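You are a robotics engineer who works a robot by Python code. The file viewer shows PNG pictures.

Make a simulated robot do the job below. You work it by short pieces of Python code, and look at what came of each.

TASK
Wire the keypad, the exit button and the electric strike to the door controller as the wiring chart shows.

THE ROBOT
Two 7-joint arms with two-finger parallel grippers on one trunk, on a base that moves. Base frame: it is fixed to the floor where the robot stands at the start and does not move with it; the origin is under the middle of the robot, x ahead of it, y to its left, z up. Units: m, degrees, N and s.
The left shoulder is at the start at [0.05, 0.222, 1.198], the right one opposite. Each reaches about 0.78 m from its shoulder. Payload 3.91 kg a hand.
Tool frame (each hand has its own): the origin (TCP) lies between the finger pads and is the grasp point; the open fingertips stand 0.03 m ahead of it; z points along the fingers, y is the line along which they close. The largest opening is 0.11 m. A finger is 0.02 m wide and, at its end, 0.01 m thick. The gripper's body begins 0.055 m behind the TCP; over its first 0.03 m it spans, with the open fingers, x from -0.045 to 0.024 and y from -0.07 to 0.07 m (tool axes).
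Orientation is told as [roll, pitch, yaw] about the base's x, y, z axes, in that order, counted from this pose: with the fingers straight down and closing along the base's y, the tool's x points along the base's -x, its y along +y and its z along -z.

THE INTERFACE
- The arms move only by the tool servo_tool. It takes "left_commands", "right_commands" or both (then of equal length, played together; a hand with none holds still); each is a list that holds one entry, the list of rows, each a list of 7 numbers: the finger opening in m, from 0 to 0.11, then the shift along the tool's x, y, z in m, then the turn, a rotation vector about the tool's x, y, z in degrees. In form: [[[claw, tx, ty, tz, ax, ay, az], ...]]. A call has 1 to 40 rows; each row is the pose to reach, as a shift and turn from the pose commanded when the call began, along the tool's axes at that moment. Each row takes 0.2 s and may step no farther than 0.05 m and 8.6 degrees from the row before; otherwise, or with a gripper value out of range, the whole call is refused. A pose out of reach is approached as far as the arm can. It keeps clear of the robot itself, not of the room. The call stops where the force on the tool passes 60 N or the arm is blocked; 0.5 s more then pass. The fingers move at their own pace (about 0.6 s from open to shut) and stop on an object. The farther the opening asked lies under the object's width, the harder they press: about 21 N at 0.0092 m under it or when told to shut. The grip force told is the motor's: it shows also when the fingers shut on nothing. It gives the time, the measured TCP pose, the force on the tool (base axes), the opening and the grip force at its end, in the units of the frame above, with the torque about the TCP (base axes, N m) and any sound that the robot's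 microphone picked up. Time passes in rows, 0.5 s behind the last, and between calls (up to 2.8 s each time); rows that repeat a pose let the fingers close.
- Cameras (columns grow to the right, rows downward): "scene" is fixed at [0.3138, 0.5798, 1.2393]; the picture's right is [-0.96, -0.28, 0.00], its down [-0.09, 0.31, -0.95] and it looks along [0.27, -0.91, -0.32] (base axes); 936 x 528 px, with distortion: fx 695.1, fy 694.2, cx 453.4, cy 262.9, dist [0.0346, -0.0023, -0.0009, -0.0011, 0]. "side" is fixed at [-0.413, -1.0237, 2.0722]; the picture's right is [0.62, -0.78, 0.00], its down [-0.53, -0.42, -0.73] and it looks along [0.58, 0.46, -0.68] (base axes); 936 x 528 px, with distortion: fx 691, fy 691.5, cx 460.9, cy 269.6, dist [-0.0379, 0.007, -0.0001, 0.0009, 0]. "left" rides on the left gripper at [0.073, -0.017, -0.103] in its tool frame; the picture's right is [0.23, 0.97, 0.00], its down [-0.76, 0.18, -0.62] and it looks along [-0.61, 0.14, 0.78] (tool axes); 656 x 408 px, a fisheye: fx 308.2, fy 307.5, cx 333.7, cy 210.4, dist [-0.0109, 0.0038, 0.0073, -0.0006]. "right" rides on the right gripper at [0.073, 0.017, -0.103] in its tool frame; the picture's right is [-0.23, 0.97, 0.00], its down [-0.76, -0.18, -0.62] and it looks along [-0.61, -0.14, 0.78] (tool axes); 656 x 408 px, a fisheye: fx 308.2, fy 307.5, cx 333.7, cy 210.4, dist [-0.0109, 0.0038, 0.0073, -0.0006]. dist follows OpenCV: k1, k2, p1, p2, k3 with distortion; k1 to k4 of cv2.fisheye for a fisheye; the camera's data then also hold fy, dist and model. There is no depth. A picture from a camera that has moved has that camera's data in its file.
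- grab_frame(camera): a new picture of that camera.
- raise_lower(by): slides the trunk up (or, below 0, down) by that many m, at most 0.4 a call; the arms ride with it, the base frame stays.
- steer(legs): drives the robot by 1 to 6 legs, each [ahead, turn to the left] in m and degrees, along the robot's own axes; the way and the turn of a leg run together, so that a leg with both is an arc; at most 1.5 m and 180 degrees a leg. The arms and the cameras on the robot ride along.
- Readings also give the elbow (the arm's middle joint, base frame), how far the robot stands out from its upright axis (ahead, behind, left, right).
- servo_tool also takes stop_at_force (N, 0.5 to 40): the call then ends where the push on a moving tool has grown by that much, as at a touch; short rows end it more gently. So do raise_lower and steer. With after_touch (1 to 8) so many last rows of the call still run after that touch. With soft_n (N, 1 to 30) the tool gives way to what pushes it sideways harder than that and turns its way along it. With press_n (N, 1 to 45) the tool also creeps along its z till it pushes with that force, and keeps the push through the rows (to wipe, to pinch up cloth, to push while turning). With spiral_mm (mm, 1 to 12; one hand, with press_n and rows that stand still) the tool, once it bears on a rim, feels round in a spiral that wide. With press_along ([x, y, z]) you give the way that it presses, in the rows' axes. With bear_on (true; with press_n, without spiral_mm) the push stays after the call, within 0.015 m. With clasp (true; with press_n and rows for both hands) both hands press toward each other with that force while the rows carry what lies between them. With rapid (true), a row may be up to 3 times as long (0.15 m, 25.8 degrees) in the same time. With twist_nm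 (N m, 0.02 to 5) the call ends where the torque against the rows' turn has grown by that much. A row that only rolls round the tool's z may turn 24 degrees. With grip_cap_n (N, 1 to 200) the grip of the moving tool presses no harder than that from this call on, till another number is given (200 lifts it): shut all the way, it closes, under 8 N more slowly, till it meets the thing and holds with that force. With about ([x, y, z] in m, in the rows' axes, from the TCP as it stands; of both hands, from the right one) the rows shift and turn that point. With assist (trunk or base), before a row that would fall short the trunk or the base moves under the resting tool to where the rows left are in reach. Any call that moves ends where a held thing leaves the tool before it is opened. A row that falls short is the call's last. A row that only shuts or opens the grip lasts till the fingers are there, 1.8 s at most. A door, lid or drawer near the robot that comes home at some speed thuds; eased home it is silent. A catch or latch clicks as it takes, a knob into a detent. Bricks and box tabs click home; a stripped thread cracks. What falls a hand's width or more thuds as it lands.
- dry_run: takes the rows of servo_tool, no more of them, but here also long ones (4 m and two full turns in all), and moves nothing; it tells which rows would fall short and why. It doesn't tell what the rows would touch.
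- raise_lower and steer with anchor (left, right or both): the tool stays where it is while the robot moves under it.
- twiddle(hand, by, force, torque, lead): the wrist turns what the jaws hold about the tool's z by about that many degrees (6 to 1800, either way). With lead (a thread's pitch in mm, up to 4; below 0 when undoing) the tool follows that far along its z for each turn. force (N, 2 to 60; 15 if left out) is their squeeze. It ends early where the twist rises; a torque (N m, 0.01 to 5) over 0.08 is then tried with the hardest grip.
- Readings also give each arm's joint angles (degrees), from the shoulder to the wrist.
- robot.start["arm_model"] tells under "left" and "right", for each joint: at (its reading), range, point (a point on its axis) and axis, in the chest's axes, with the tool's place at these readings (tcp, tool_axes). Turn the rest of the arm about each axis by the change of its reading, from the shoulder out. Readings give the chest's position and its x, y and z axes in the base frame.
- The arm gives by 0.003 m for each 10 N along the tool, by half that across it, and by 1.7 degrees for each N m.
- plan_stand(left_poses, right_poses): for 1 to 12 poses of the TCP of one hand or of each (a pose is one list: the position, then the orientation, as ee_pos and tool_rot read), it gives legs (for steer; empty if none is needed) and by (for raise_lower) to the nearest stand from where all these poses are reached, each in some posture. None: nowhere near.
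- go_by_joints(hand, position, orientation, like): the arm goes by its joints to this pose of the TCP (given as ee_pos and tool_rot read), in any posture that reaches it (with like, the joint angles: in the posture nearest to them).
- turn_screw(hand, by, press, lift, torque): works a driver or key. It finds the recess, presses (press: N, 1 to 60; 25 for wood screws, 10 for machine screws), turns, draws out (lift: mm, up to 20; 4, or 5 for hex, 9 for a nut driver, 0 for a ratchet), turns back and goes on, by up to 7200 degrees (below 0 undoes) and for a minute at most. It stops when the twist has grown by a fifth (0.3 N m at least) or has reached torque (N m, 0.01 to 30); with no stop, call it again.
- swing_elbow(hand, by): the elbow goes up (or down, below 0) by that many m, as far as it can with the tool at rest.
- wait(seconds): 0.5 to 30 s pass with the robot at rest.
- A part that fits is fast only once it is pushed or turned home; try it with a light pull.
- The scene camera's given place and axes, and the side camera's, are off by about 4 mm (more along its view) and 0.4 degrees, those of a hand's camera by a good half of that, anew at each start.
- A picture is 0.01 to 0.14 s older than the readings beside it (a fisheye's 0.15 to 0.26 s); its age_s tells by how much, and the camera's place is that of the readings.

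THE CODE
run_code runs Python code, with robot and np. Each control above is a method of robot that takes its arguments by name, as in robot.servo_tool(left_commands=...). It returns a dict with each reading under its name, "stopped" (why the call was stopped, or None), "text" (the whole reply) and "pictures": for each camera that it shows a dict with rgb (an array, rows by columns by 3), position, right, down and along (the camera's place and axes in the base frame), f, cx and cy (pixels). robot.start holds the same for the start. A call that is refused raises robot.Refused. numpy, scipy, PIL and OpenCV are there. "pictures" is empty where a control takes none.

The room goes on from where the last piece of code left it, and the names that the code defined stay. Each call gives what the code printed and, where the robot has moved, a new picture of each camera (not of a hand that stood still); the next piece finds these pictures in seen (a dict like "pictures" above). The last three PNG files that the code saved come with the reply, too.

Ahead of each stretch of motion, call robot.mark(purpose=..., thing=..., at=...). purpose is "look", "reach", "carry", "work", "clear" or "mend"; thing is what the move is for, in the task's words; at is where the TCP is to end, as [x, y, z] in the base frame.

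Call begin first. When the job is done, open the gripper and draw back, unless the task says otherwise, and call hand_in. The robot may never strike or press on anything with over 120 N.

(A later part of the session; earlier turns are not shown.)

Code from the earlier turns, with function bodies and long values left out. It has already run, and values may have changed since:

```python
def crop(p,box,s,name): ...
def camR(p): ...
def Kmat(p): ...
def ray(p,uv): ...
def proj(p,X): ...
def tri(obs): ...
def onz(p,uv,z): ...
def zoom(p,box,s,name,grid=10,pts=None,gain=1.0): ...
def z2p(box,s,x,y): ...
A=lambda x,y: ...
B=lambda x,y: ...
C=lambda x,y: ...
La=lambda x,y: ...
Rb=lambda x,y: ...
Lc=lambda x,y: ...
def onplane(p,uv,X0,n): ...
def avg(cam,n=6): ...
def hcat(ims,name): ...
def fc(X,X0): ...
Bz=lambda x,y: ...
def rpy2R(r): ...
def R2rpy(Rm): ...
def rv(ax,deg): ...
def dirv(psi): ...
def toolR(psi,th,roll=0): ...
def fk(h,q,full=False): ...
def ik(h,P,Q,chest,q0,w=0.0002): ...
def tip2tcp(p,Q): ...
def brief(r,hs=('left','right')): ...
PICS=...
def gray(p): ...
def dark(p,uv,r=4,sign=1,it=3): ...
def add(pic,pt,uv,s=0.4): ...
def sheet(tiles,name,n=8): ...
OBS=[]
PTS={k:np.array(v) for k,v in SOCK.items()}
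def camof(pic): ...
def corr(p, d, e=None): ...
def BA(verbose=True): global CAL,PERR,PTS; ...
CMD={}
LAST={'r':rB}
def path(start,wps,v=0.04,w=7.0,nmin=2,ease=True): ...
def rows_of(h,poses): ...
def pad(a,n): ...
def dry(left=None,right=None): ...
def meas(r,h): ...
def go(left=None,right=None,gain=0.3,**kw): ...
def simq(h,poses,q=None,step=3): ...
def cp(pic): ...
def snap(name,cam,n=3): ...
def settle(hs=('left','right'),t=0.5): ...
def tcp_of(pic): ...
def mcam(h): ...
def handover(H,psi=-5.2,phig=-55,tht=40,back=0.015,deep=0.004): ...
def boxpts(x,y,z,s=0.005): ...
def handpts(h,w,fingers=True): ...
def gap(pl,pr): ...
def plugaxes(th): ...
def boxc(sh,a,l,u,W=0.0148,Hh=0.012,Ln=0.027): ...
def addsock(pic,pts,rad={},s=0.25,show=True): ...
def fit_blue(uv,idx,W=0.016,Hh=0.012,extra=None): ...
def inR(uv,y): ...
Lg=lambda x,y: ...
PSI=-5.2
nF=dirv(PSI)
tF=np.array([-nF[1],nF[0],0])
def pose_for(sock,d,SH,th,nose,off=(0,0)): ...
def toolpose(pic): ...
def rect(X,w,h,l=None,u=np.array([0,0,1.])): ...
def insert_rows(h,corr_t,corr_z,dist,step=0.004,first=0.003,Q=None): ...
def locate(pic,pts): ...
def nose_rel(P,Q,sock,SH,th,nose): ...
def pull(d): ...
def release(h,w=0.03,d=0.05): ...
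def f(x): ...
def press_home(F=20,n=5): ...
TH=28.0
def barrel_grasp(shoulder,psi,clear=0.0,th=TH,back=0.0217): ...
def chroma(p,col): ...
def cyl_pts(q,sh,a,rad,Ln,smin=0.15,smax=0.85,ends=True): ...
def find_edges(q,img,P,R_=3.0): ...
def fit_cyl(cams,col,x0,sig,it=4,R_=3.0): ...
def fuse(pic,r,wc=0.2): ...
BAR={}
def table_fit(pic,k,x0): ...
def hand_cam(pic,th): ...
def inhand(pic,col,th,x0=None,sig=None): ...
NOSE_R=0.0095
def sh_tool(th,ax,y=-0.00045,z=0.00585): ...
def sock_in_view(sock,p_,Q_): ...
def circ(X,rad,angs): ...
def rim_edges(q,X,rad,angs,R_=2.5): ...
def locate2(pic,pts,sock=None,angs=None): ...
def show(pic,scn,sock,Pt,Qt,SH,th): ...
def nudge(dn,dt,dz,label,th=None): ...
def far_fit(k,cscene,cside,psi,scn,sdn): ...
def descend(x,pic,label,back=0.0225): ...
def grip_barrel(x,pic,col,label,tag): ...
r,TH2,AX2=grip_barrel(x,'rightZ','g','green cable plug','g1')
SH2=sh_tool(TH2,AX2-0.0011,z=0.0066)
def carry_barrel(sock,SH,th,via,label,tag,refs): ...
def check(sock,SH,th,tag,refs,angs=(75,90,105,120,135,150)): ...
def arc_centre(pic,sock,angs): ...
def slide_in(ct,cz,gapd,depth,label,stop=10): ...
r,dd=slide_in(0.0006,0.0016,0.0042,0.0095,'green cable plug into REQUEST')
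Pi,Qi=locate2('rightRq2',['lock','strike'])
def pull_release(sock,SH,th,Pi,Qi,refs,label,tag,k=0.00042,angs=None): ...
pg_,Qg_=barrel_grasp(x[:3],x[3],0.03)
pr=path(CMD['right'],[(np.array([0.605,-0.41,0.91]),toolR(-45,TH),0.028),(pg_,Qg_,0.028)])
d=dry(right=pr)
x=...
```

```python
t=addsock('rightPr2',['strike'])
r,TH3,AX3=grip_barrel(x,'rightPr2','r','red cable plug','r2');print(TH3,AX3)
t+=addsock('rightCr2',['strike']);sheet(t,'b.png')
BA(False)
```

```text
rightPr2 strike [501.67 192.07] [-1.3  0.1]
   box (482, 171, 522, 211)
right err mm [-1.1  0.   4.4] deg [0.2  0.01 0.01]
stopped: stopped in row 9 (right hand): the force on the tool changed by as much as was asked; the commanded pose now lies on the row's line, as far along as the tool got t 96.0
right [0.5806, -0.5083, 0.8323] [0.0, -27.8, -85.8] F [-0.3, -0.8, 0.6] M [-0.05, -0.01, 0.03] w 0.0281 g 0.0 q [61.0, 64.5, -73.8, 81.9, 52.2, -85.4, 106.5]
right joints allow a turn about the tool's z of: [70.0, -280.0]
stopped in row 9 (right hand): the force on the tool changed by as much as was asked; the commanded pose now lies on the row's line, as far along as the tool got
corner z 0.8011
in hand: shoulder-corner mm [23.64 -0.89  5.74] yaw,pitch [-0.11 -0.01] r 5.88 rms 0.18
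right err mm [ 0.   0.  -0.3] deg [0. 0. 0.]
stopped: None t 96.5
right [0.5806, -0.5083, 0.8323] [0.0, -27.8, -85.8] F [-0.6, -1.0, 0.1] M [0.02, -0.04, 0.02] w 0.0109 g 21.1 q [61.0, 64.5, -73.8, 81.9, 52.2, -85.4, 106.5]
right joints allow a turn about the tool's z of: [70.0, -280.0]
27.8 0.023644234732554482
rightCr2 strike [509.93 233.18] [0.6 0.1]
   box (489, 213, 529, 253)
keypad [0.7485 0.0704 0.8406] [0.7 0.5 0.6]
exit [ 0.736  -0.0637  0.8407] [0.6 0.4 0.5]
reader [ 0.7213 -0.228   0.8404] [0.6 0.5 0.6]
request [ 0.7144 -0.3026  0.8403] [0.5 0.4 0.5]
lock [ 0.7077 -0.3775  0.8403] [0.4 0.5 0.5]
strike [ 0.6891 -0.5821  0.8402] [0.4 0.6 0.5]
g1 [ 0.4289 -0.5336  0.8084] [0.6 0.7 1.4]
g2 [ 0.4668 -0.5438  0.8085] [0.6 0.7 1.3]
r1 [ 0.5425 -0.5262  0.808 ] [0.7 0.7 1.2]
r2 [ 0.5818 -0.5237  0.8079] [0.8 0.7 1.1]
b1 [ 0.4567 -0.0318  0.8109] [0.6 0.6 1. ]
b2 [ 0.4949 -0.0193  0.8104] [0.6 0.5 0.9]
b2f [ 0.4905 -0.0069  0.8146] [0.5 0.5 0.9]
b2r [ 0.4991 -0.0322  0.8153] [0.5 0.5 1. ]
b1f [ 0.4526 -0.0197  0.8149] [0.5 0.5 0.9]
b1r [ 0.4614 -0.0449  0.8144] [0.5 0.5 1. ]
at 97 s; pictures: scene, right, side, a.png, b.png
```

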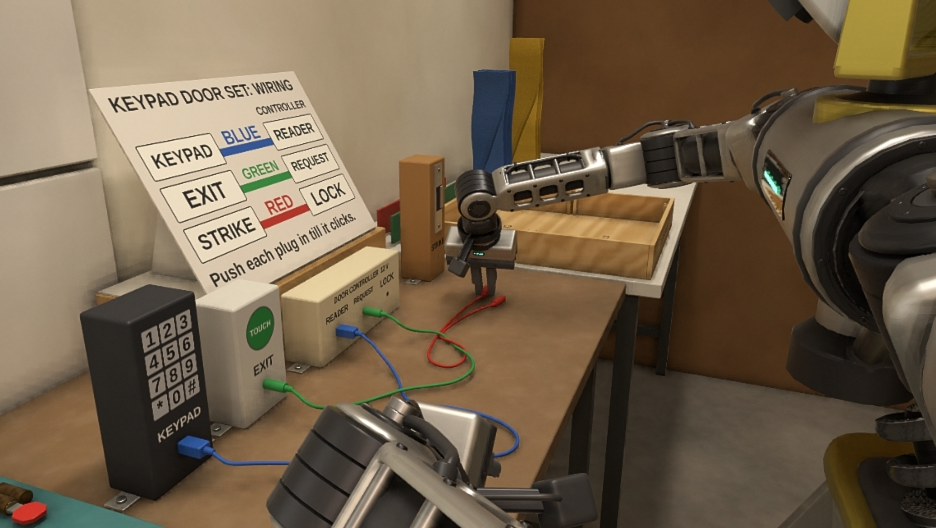

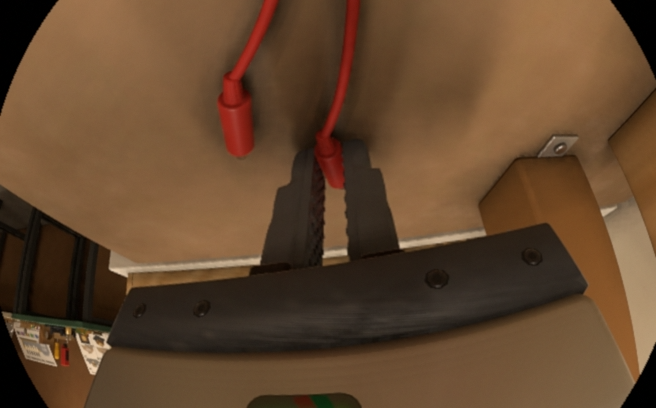

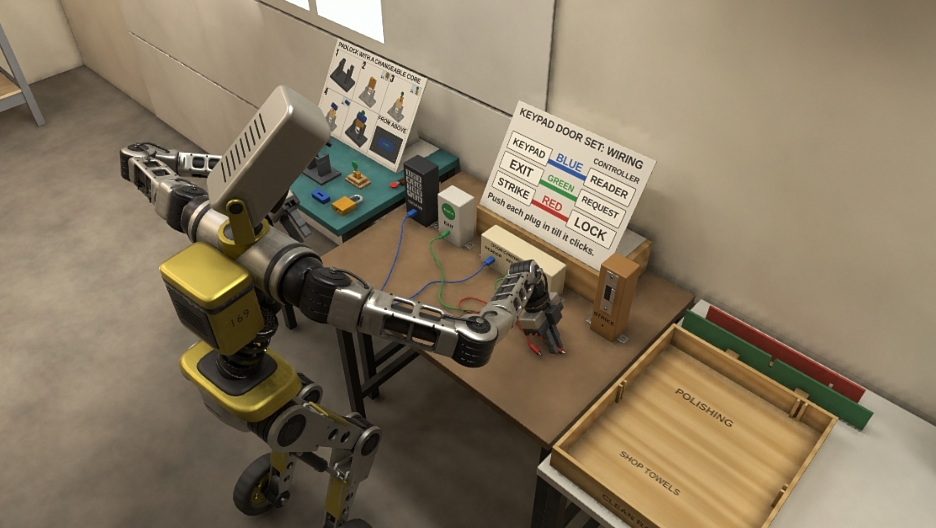

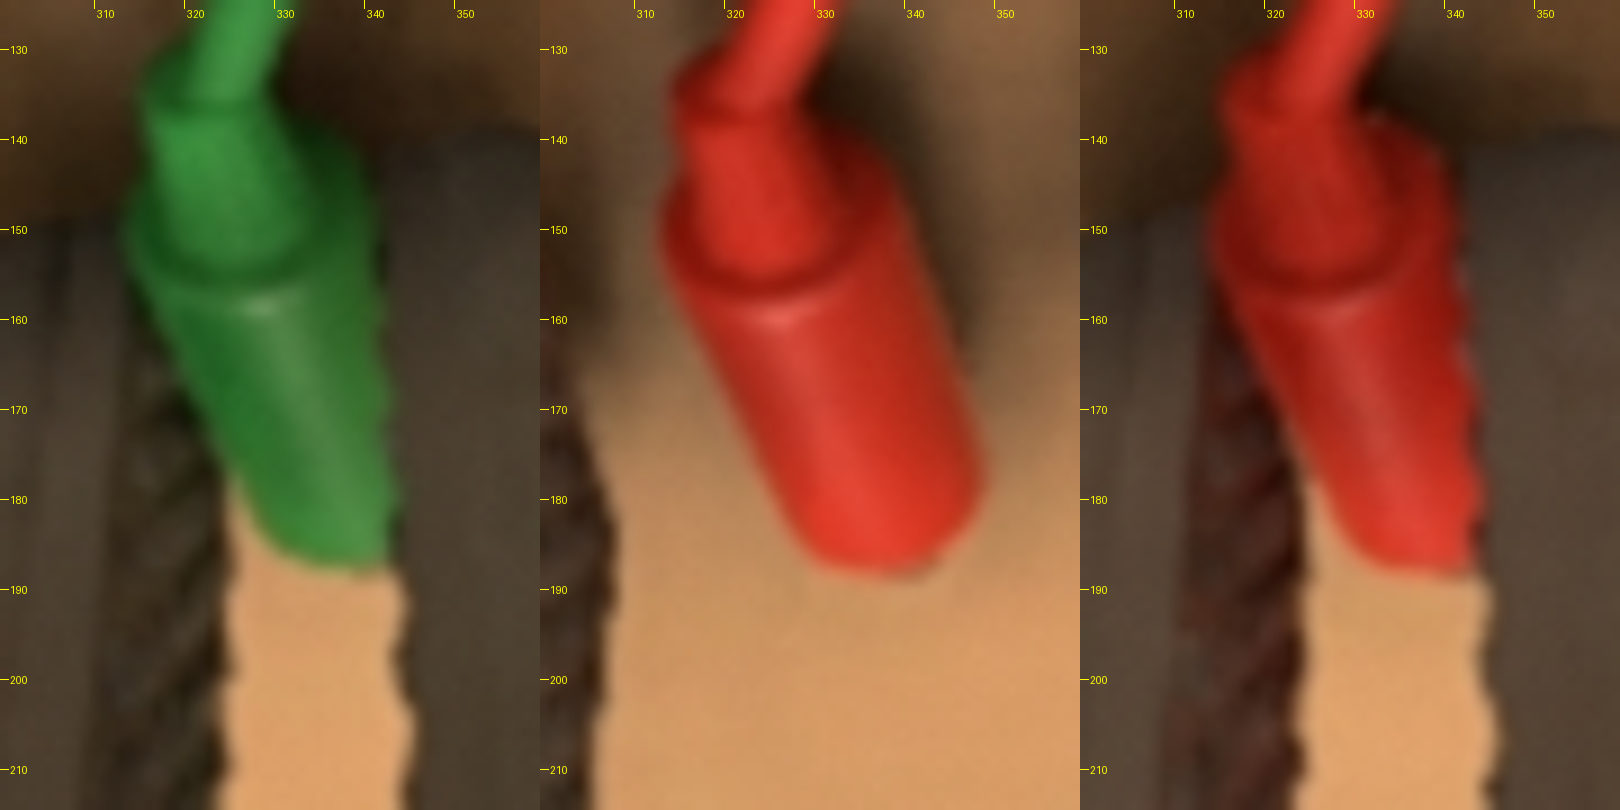

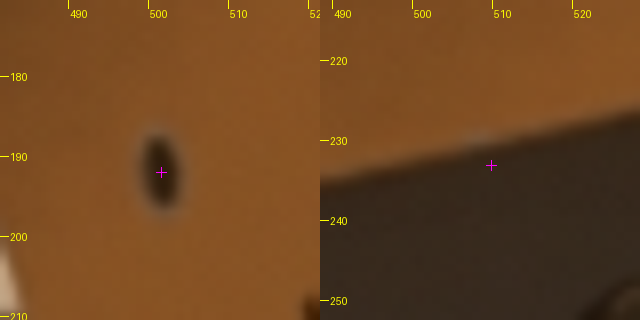

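```python
OBS=[o for o in OBS if not (o[0]=='rightCr2')]
import io,contextlib
with contextlib.redirect_stdout(io.StringIO()): BA(False)
print(PTS['strike'],PTS['lock'])
SH3=sh_tool(TH3,AX3-0.0011,z=0.0066)
def face_gap(pr):
    return [round(float(-((handpts('right',0.012,False)@Q.T+p-PTS['strike'])@nF).max()*1000)) for p,Q,g in pr]
p_,Q_=pose_for('strike',0.006,SH3,TH3,NOSE_R,(0.0015,-0.001))
c=CMD['right']
pr=path(c,[(c[0]+[0.0,-0.008,0.03],toolR(-80,TH3),0),(np.array([0.595,-0.555,0.88]),toolR(-38,TH3),0),(p_-0.024*nF+[0,0,0.005],toolR(PSI-3,TH3),0),(p_,Q_,0)],v=0.02);pr.append(pr[-1])
print(face_gap(pr));simq('right',pr,step=5);d=dry(right=pr)
if 'every row' in d['text'] and min(face_gap(pr))>10:
    robot.mark(purpose='carry',thing='red cable plug to STRIKE',at=list(p_))
    r=go(right=pr,gain=0.3)
    snap('rightSt','right',4);snap('sceneSt','scene',4)
    Pt,Qt=locate2('rightSt',['lock']);nose_rel(Pt,Qt,'strike',SH3,TH3,NOSE_R);show('rightSt','sceneSt','strike',Pt,Qt,SH3,TH3)
    hcat([zoom(PICS[k],(300,125,360,215),9,None,10,gain=1.8) for k in ('rightCr2','rightSt')],'b.png')
```

```text
[ 0.6887668  -0.58213332  0.84021116] [ 0.70741725 -0.37746218  0.84034166]
[43, 43, 42, 42, 42, 43, 43, 44, 46, 48, 50, 51, 50, 46, 34, 29, 29]
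0 [ 63.  66. -75.  83.  53. -86. 105.] 0.0 0.0 elb [ 0.3  -0.49  1.07] wr [ 0.57 -0.42  1.01]
5 [ 66.  76. -77.  89.  57. -72.  76.] 0.0 0.0 elb [ 0.26 -0.51  1.09] wr [ 0.54 -0.46  1.04]
10 [ 65.  79. -75.  80.  73. -55.  32.] 0.0 0.0 elb [ 0.24 -0.51  1.1 ] wr [ 0.52 -0.53  1.05]
15 [ 64.  69. -72.  60.  89. -53.  -7.] 0.0 0.0 elb [ 0.28 -0.49  1.08] wr [ 0.56 -0.57  1.03]
16 [ 64.  69. -71.  60.  89. -53.  -7.] 0.0 0.0 elb [ 0.28 -0.49  1.08] wr [ 0.56 -0.57  1.03]
17 rows: every row is in reach
right err mm [ 1.9  0.9 -2. ] deg [-0.  -0.  -0.3]
stopped: None t 100.1
right [0.6478, -0.5754, 0.8618] [0.0, -27.8, -5.5] F [0.6, 0.2, -0.2] M [0.02, -0.01, 0.0] w 0.0109 g 20.8 q [62.0, 68.9, -68.5, 59.2, 87.2, -53.2, -6.9]
right joints allow a turn about the tool's z of: [180.0, -160.0]
[ 0.1  0.1  0.4 -0.2  0.2 -0.   0.1  0.1]
nose - socket: depth,t,z mm -5.02 2.14 -2.55 rpy [ -0.07 -27.84  -5.55]
at 100 s; pictures: scene, right, side, a.png, b.png
```

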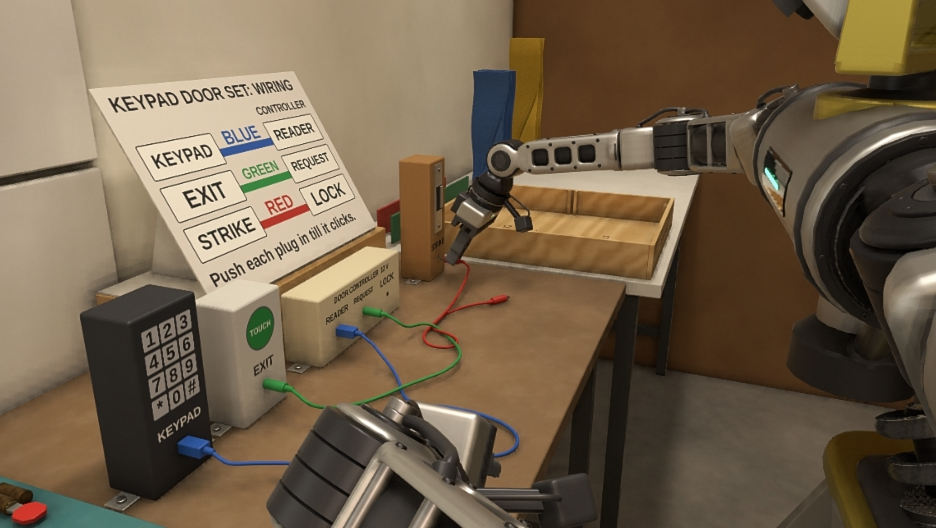

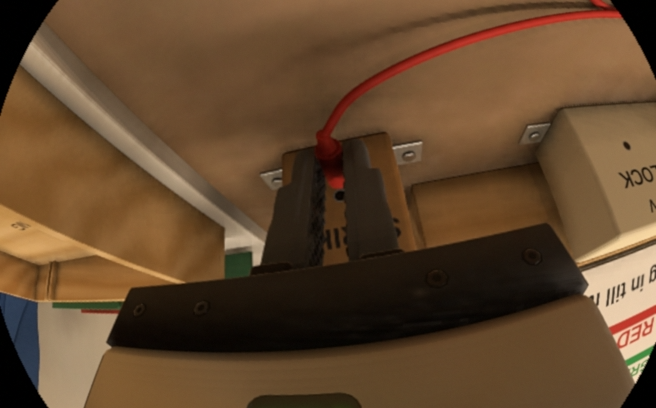

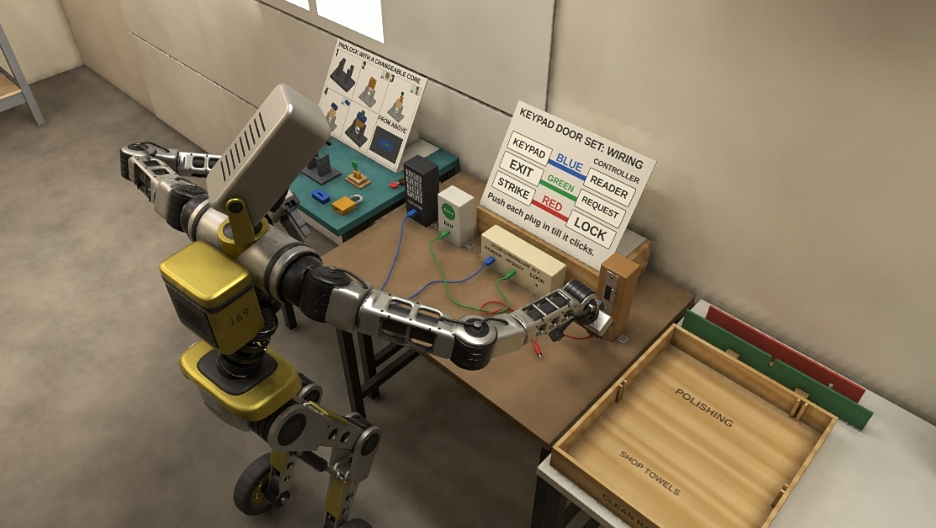

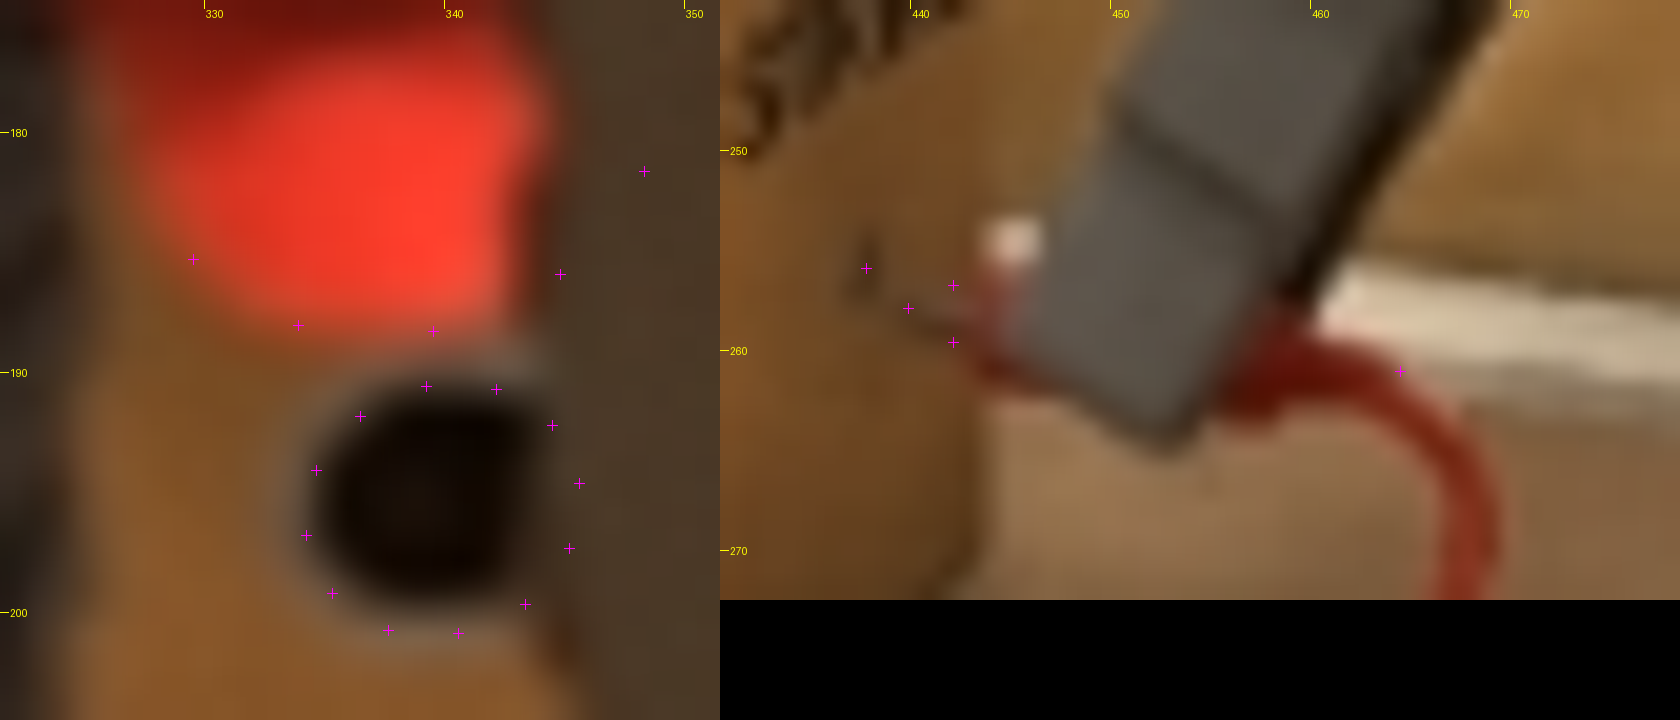

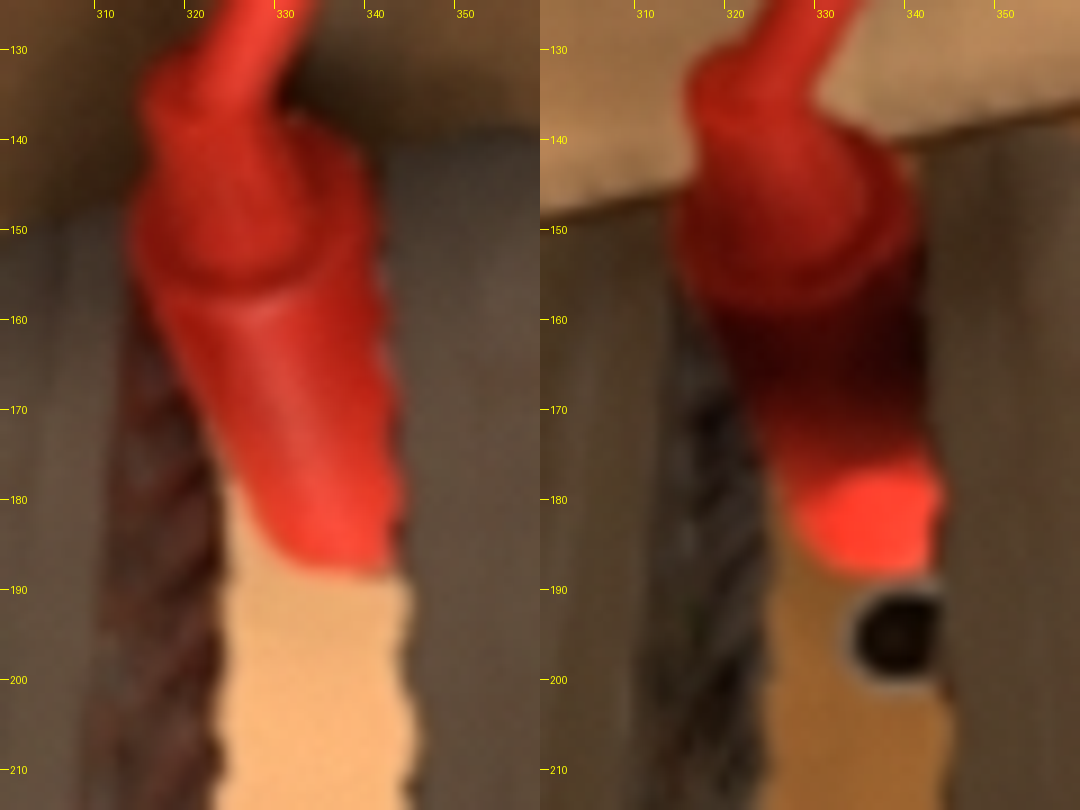

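```python
r,dd=slide_in(-0.0023,0.0023,0.005,0.0098,'red cable plug into STRIKE')
if dd>0.0035: r=press_home(18)
else: r=settle(['right'])
snap('rightSt2','right',4);snap('sceneSt2','scene',4)
Pi,Qi=locate2('rightSt2',['lock']);nose_rel(Pi,Qi,'strike',SH3,TH3,NOSE_R)
show('rightSt2','sceneSt2','strike',Pi,Qi,SH3,TH3)
```

```text
right err mm [-3.1  0.3 -0.3] deg [ 0.15  0.69 -0.16]
stopped: stopped in row 7 (right hand): the force on the tool changed by as much as was asked; the commanded pose now lies on the row's line, as far along as the tool got t 102.6
right [0.6579, -0.5793, 0.8652] [0.1, -27.1, -5.5] F [-1.7, -0.2, -0.5] M [-0.01, 0.02, -0.01] w 0.0109 g 21.2 q [63.7, 65.9, -67.7, 54.3, 86.9, -55.6, -9.4]
right joints allow a turn about the tool's z of: [180.0, -160.0]
stopped in row 7 (right hand): the force on the tool changed by as much as was asked; the commanded pose now lies on the row's line, as far along as the tool got
depth by reading mm 5.4 heard None
right err mm [3.9 0.5 0.6] deg [-0.23  0.42  0.26]
stopped: None t 103.8
right [0.6618, -0.5788, 0.8658] [-0.2, -26.7, -5.1] F [-15.0, 5.8, 1.6] M [0.09, 0.34, 0.13] w 0.0109 g 21.2 q [64.5, 64.0, -67.5, 51.3, 86.6, -56.5, -10.8]
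right joints allow a turn about the tool's z of: [180.0, -160.0]
heard: snap
heard snap
[ 1.  -1.1 -0.4  0.5  0.1  1.  -0.5  0.1]
nose - socket: depth,t,z mm 9.72 -0.34 0.5 rpy [ -0.34 -26.73  -5.07]
at 104 s; pictures: scene, right, side, a.png
```

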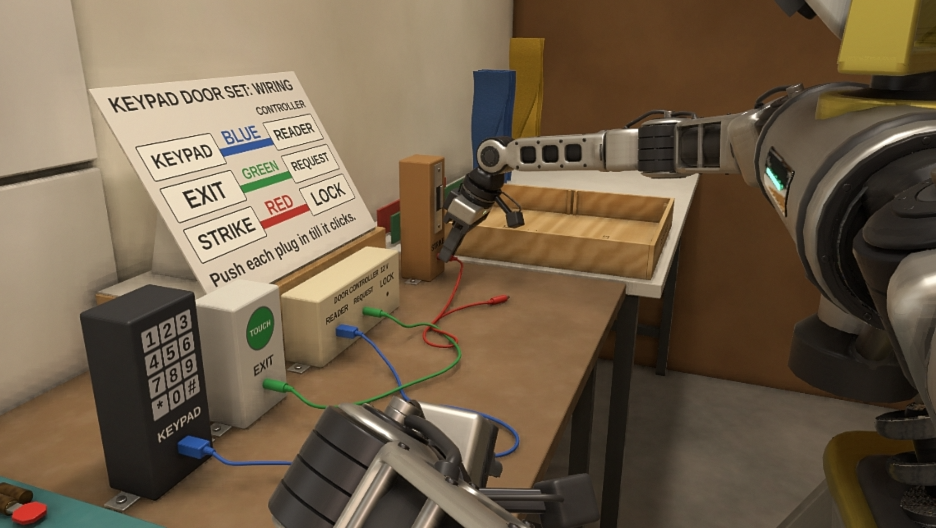

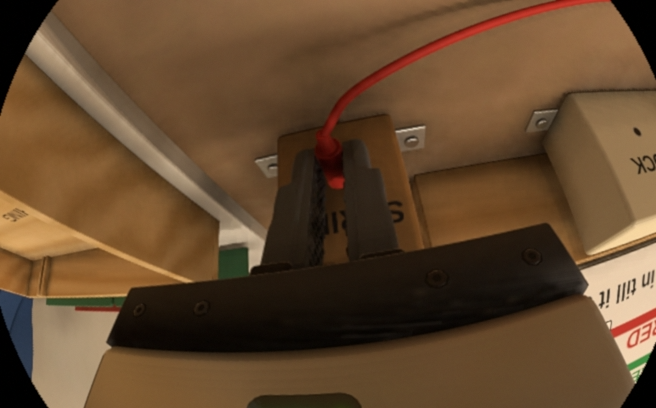

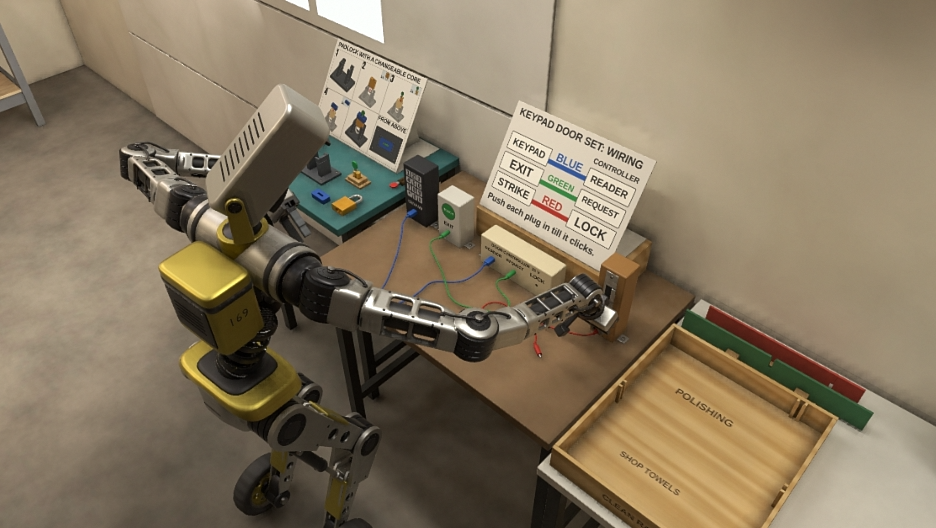

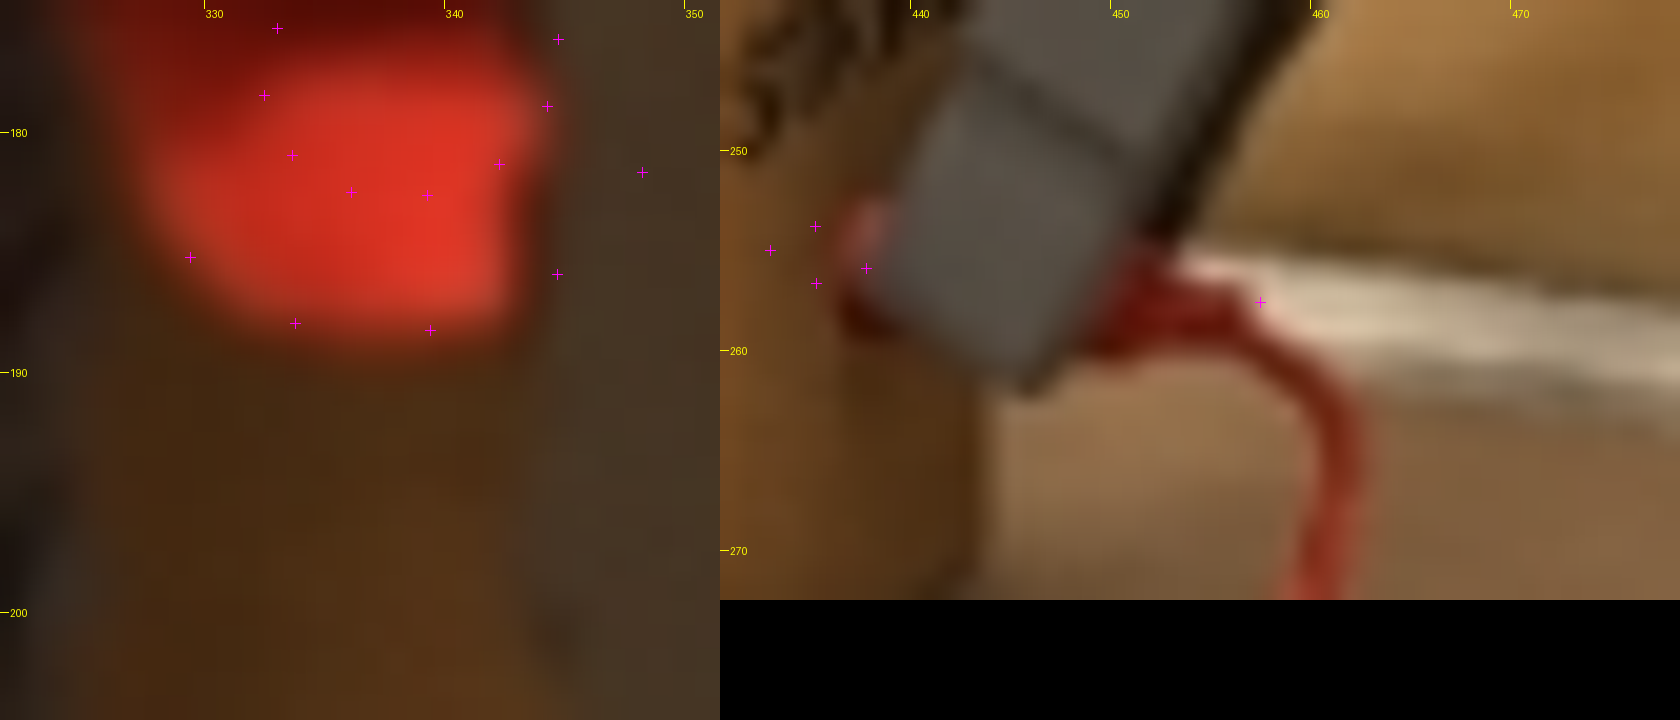

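```python
ok=pull_release('strike',SH3,TH3,Pi,Qi,['lock'],'red cable plug','St',k=0.00046)
snap('scene16','scene',4);snap('side5','side',4)
zoom(PICS['scene16'],(380,240,540,370),8,'a.png',10)
zoom(PICS['side5'],(510,310,580,370),12,'b.png',10)
```

```text
nose - socket: depth,t,z mm 9.72 -0.34 0.5 rpy [ -0.34 -26.73  -5.07]
right err mm [ 0.8  1.7 -1.3] deg [-0.17 -1.26 -0.26]
stopped: None t 104.7
right [0.6606, -0.5775, 0.8647] [-0.4, -28.0, -5.3] F [4.3, -1.3, -2.5] M [-0.03, -0.06, -0.04] w 0.0109 g 20.9 q [63.3, 65.7, -67.2, 54.3, 86.3, -54.5, -9.1]
right joints allow a turn about the tool's z of: [180.0, -160.0]
axial force 4.4
[ 1.  -0.7  0.5 -0.1  0.5  0.8 -0.2  0.3]
nose - socket: depth,t,z mm 9.48 0.09 0.46 rpy [ -0.43 -28.04  -5.27]
right err mm [-1.3 -0.7  1. ] deg [ 0.03  0.04 -0.02]
stopped: None t 106.9
right [0.6391, -0.5772, 0.9014] [-0.4, -28.0, -5.3] F [0.8, -0.2, 0.0] M [0.01, 0.02, 0.01] w 0.0279 g 0.0 q [64.3, 72.3, -66.0, 64.0, 85.4, -58.2, -4.8]
right joints allow a turn about the tool's z of: [170.0, -160.0]
at 107 s; pictures: scene, right, side, a.png, b.png
```

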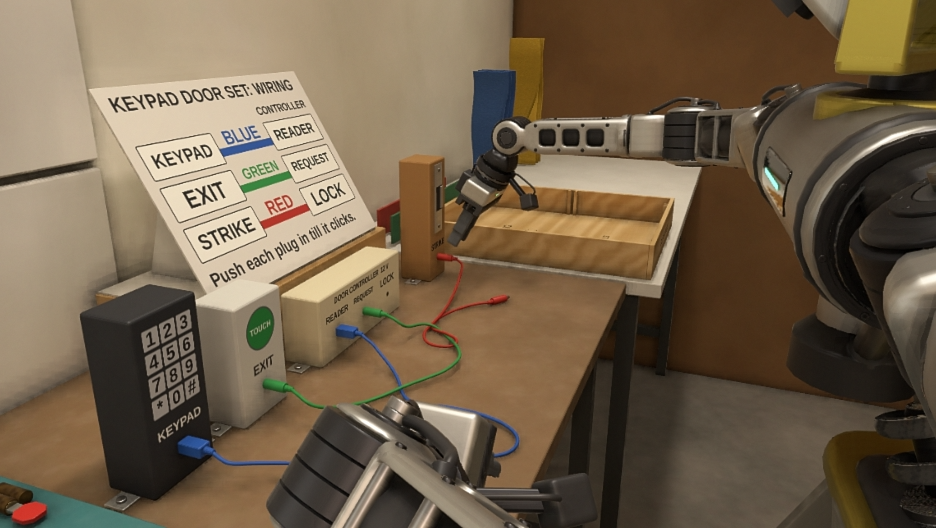

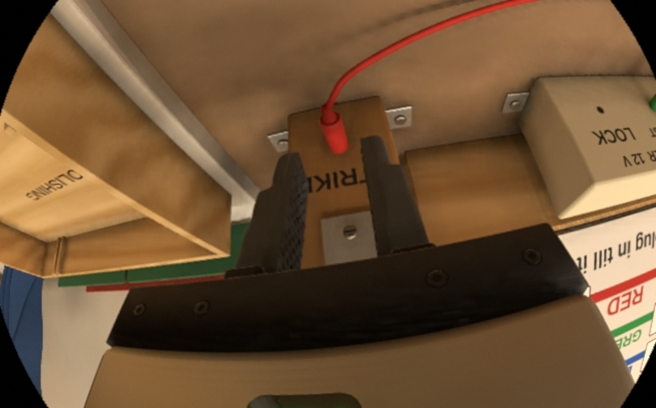

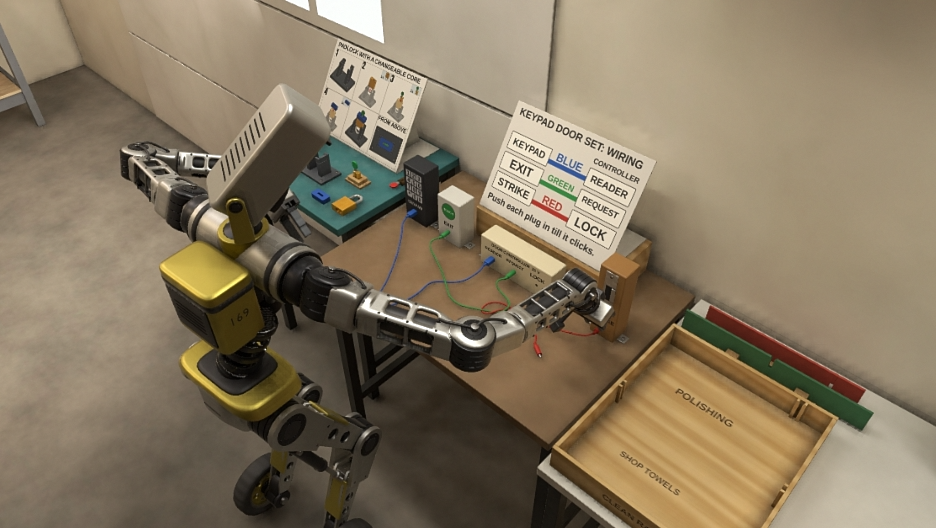

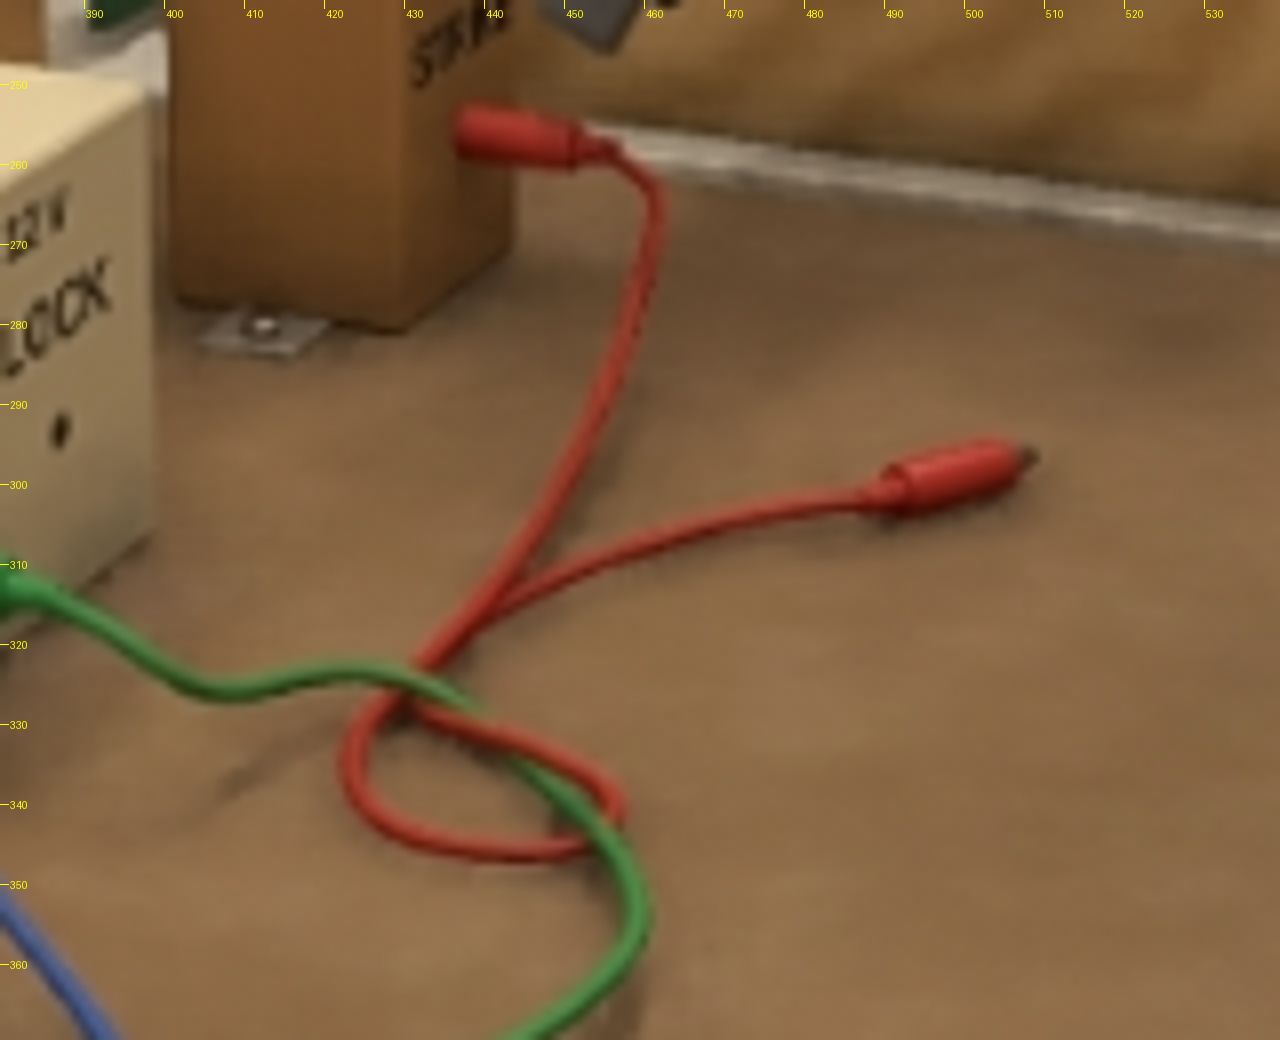

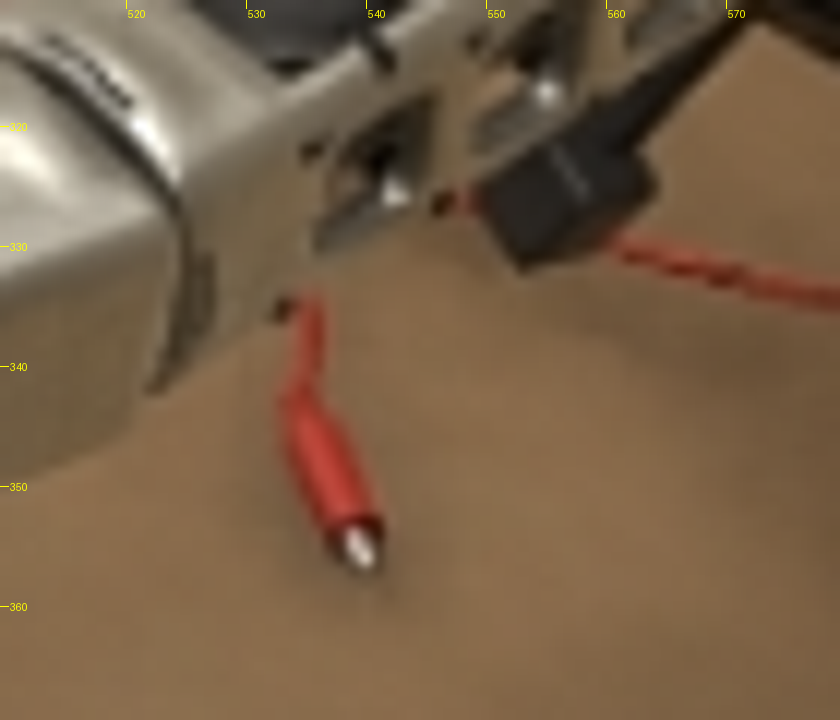

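```python
BAR['r1']=far_fit('r1',(498.3,299.3),(536.6,349.8),-127,'scene16','side5')
x=BAR['r1'].copy();x[:2]+=[-0.0015,-0.0005]
pg_,Qg_=barrel_grasp(x[:3],x[3],0.03)
pr=path(CMD['right'],[(np.array([0.595,-0.545,0.912]),toolR(-40,TH),0.028),(np.array([0.562,-0.49,0.895]),toolR(-100,TH),0.028),(pg_,Qg_,0.028)]);pr.append(pr[-1])
print(face_gap(pr));simq('right',pr,step=5);d=dry(right=pr)
if 'every row' in d['text'] and min(face_gap(pr))>10:
    robot.mark(purpose='reach',thing='red cable plug',at=list(barrel_grasp(x[:3],x[3],0)[0]))
    r=go(right=pr,gain=0.4)
    snap('rightPr1','right');fuse('rightPr1',r)
    x,E=table_fit('rightPr1','r1',x)
    zoom(PICS['rightPr1'],(260,20,390,170),6,'a.png',10,gain=1.4,pts=E[0][0])
```

```text
r1 [ 0.5517 -0.4864  0.8062] [ 5.434000e-01 -4.987000e-01  8.056000e-01 -1.284239e+02  2.000000e-04
  5.700000e-03  2.950000e-02] 0.18
[36, 39, 41, 43, 45, 45, 46, 47, 48, 51, 53, 56, 59, 63, 59, 47, 33, 19, 10, 7, 7]
0 [ 64.  74. -66.  68.  83. -58.   1.] 0.0 0.0 elb [ 0.26 -0.5   1.09] wr [ 0.55 -0.56  1.07]
5 [ 64.  79. -68.  89.  62. -69.  55.] 0.0 0.0 elb [ 0.24 -0.51  1.1 ] wr [ 0.53 -0.49  1.08]
10 [ 67.  73. -72.  93.  55. -89.  95.] 0.0 0.0 elb [ 0.27 -0.5   1.09] wr [ 0.55 -0.42  1.07]
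15 [ 81.  64. -91.  85.  65. -98. 129.] 0.0 0.0 elb [ 0.32 -0.48  1.1 ] wr [ 0.59 -0.4   1.06]
20 [  87.   58. -105.   74.   77.  -96.  146.] 0.0 0.0 elb [ 0.34 -0.46  1.11] wr [ 0.61 -0.41  1.03]
21 rows: every row is in reach
at 107 s; pictures: scene, side
```

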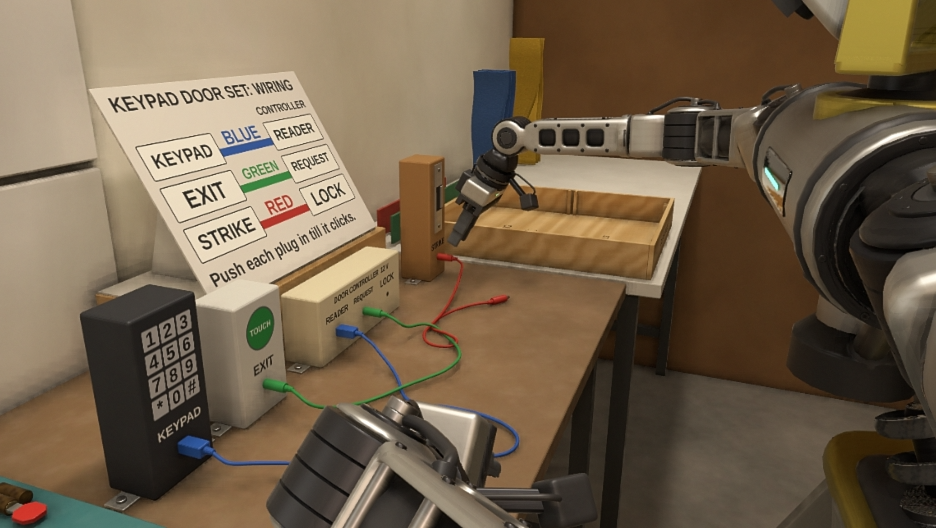

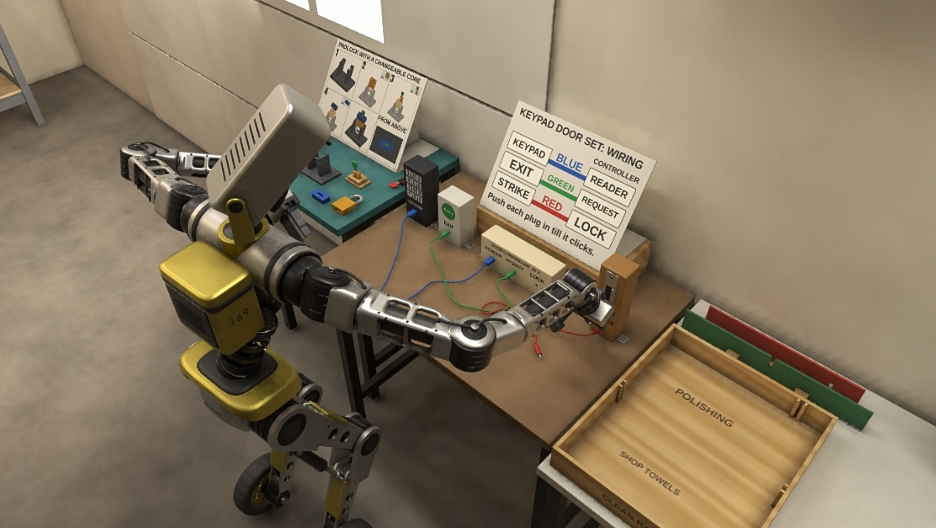

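```python
def box_gap(pr):
    out=[]
    for p,Q,g in pr:
        X=handpts('right',0.012,False)@Q.T+p;best=9
        for c,t0,t1,top in [(PTS['strike'],-0.032,0.032,1.02),(PTS['request'],-0.12,0.12,0.89)]:
            d=X-c;n=np.maximum(-(d@nF),0);t=d@tF;t=np.maximum(np.maximum(t0-t,t-t1),0);z=np.maximum(X[:,2]-top,0)
            best=min(best,np.sqrt(n*n+t*t+z*z).min())
        out.append(round(best*1000))
    return out
print(box_gap(pr),box_gap([barrel_grasp(x[:3],x[3],0)+(0,)]))
if min(box_gap(pr))>15:
    robot.mark(purpose='reach',thing='red cable plug',at=list(barrel_grasp(x[:3],x[3],0)[0]))
    r=go(right=pr,gain=0.4)
    snap('rightPr1','right');fuse('rightPr1',r)
    x,E=table_fit('rightPr1','r1',x)
    zoom(PICS['rightPr1'],(260,20,390,170),6,'a.png',10,gain=1.4,pts=E[0][0])
```

```text
[39, 45, 52, 58, 62, 64, 65, 65, 65, 66, 67, 68, 69, 71, 72, 70, 56, 42, 33, 29, 29] [21]
right err mm [ 0.  -0.3  0.1] deg [0.33 0.42 0.04]
stopped: None t 111.5
right [0.5587, -0.4784, 0.8616] [-0.6, -28.0, -128.1] F [0.1, 0.4, 0.7] M [-0.02, 0.02, -0.03] w 0.0279 g 0.0 q [63.0, 57.0, -66.7, 73.8, 59.2, -108.6, 140.5]
right joints allow a turn about the tool's z of: [30.0, -310.0]
r1 [ 5.419000e-01 -4.996000e-01  8.060000e-01 -1.275439e+02 -4.000000e-04
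  5.900000e-03  2.950000e-02] 0.16
at 112 s; pictures: scene, right, side, a.png
```

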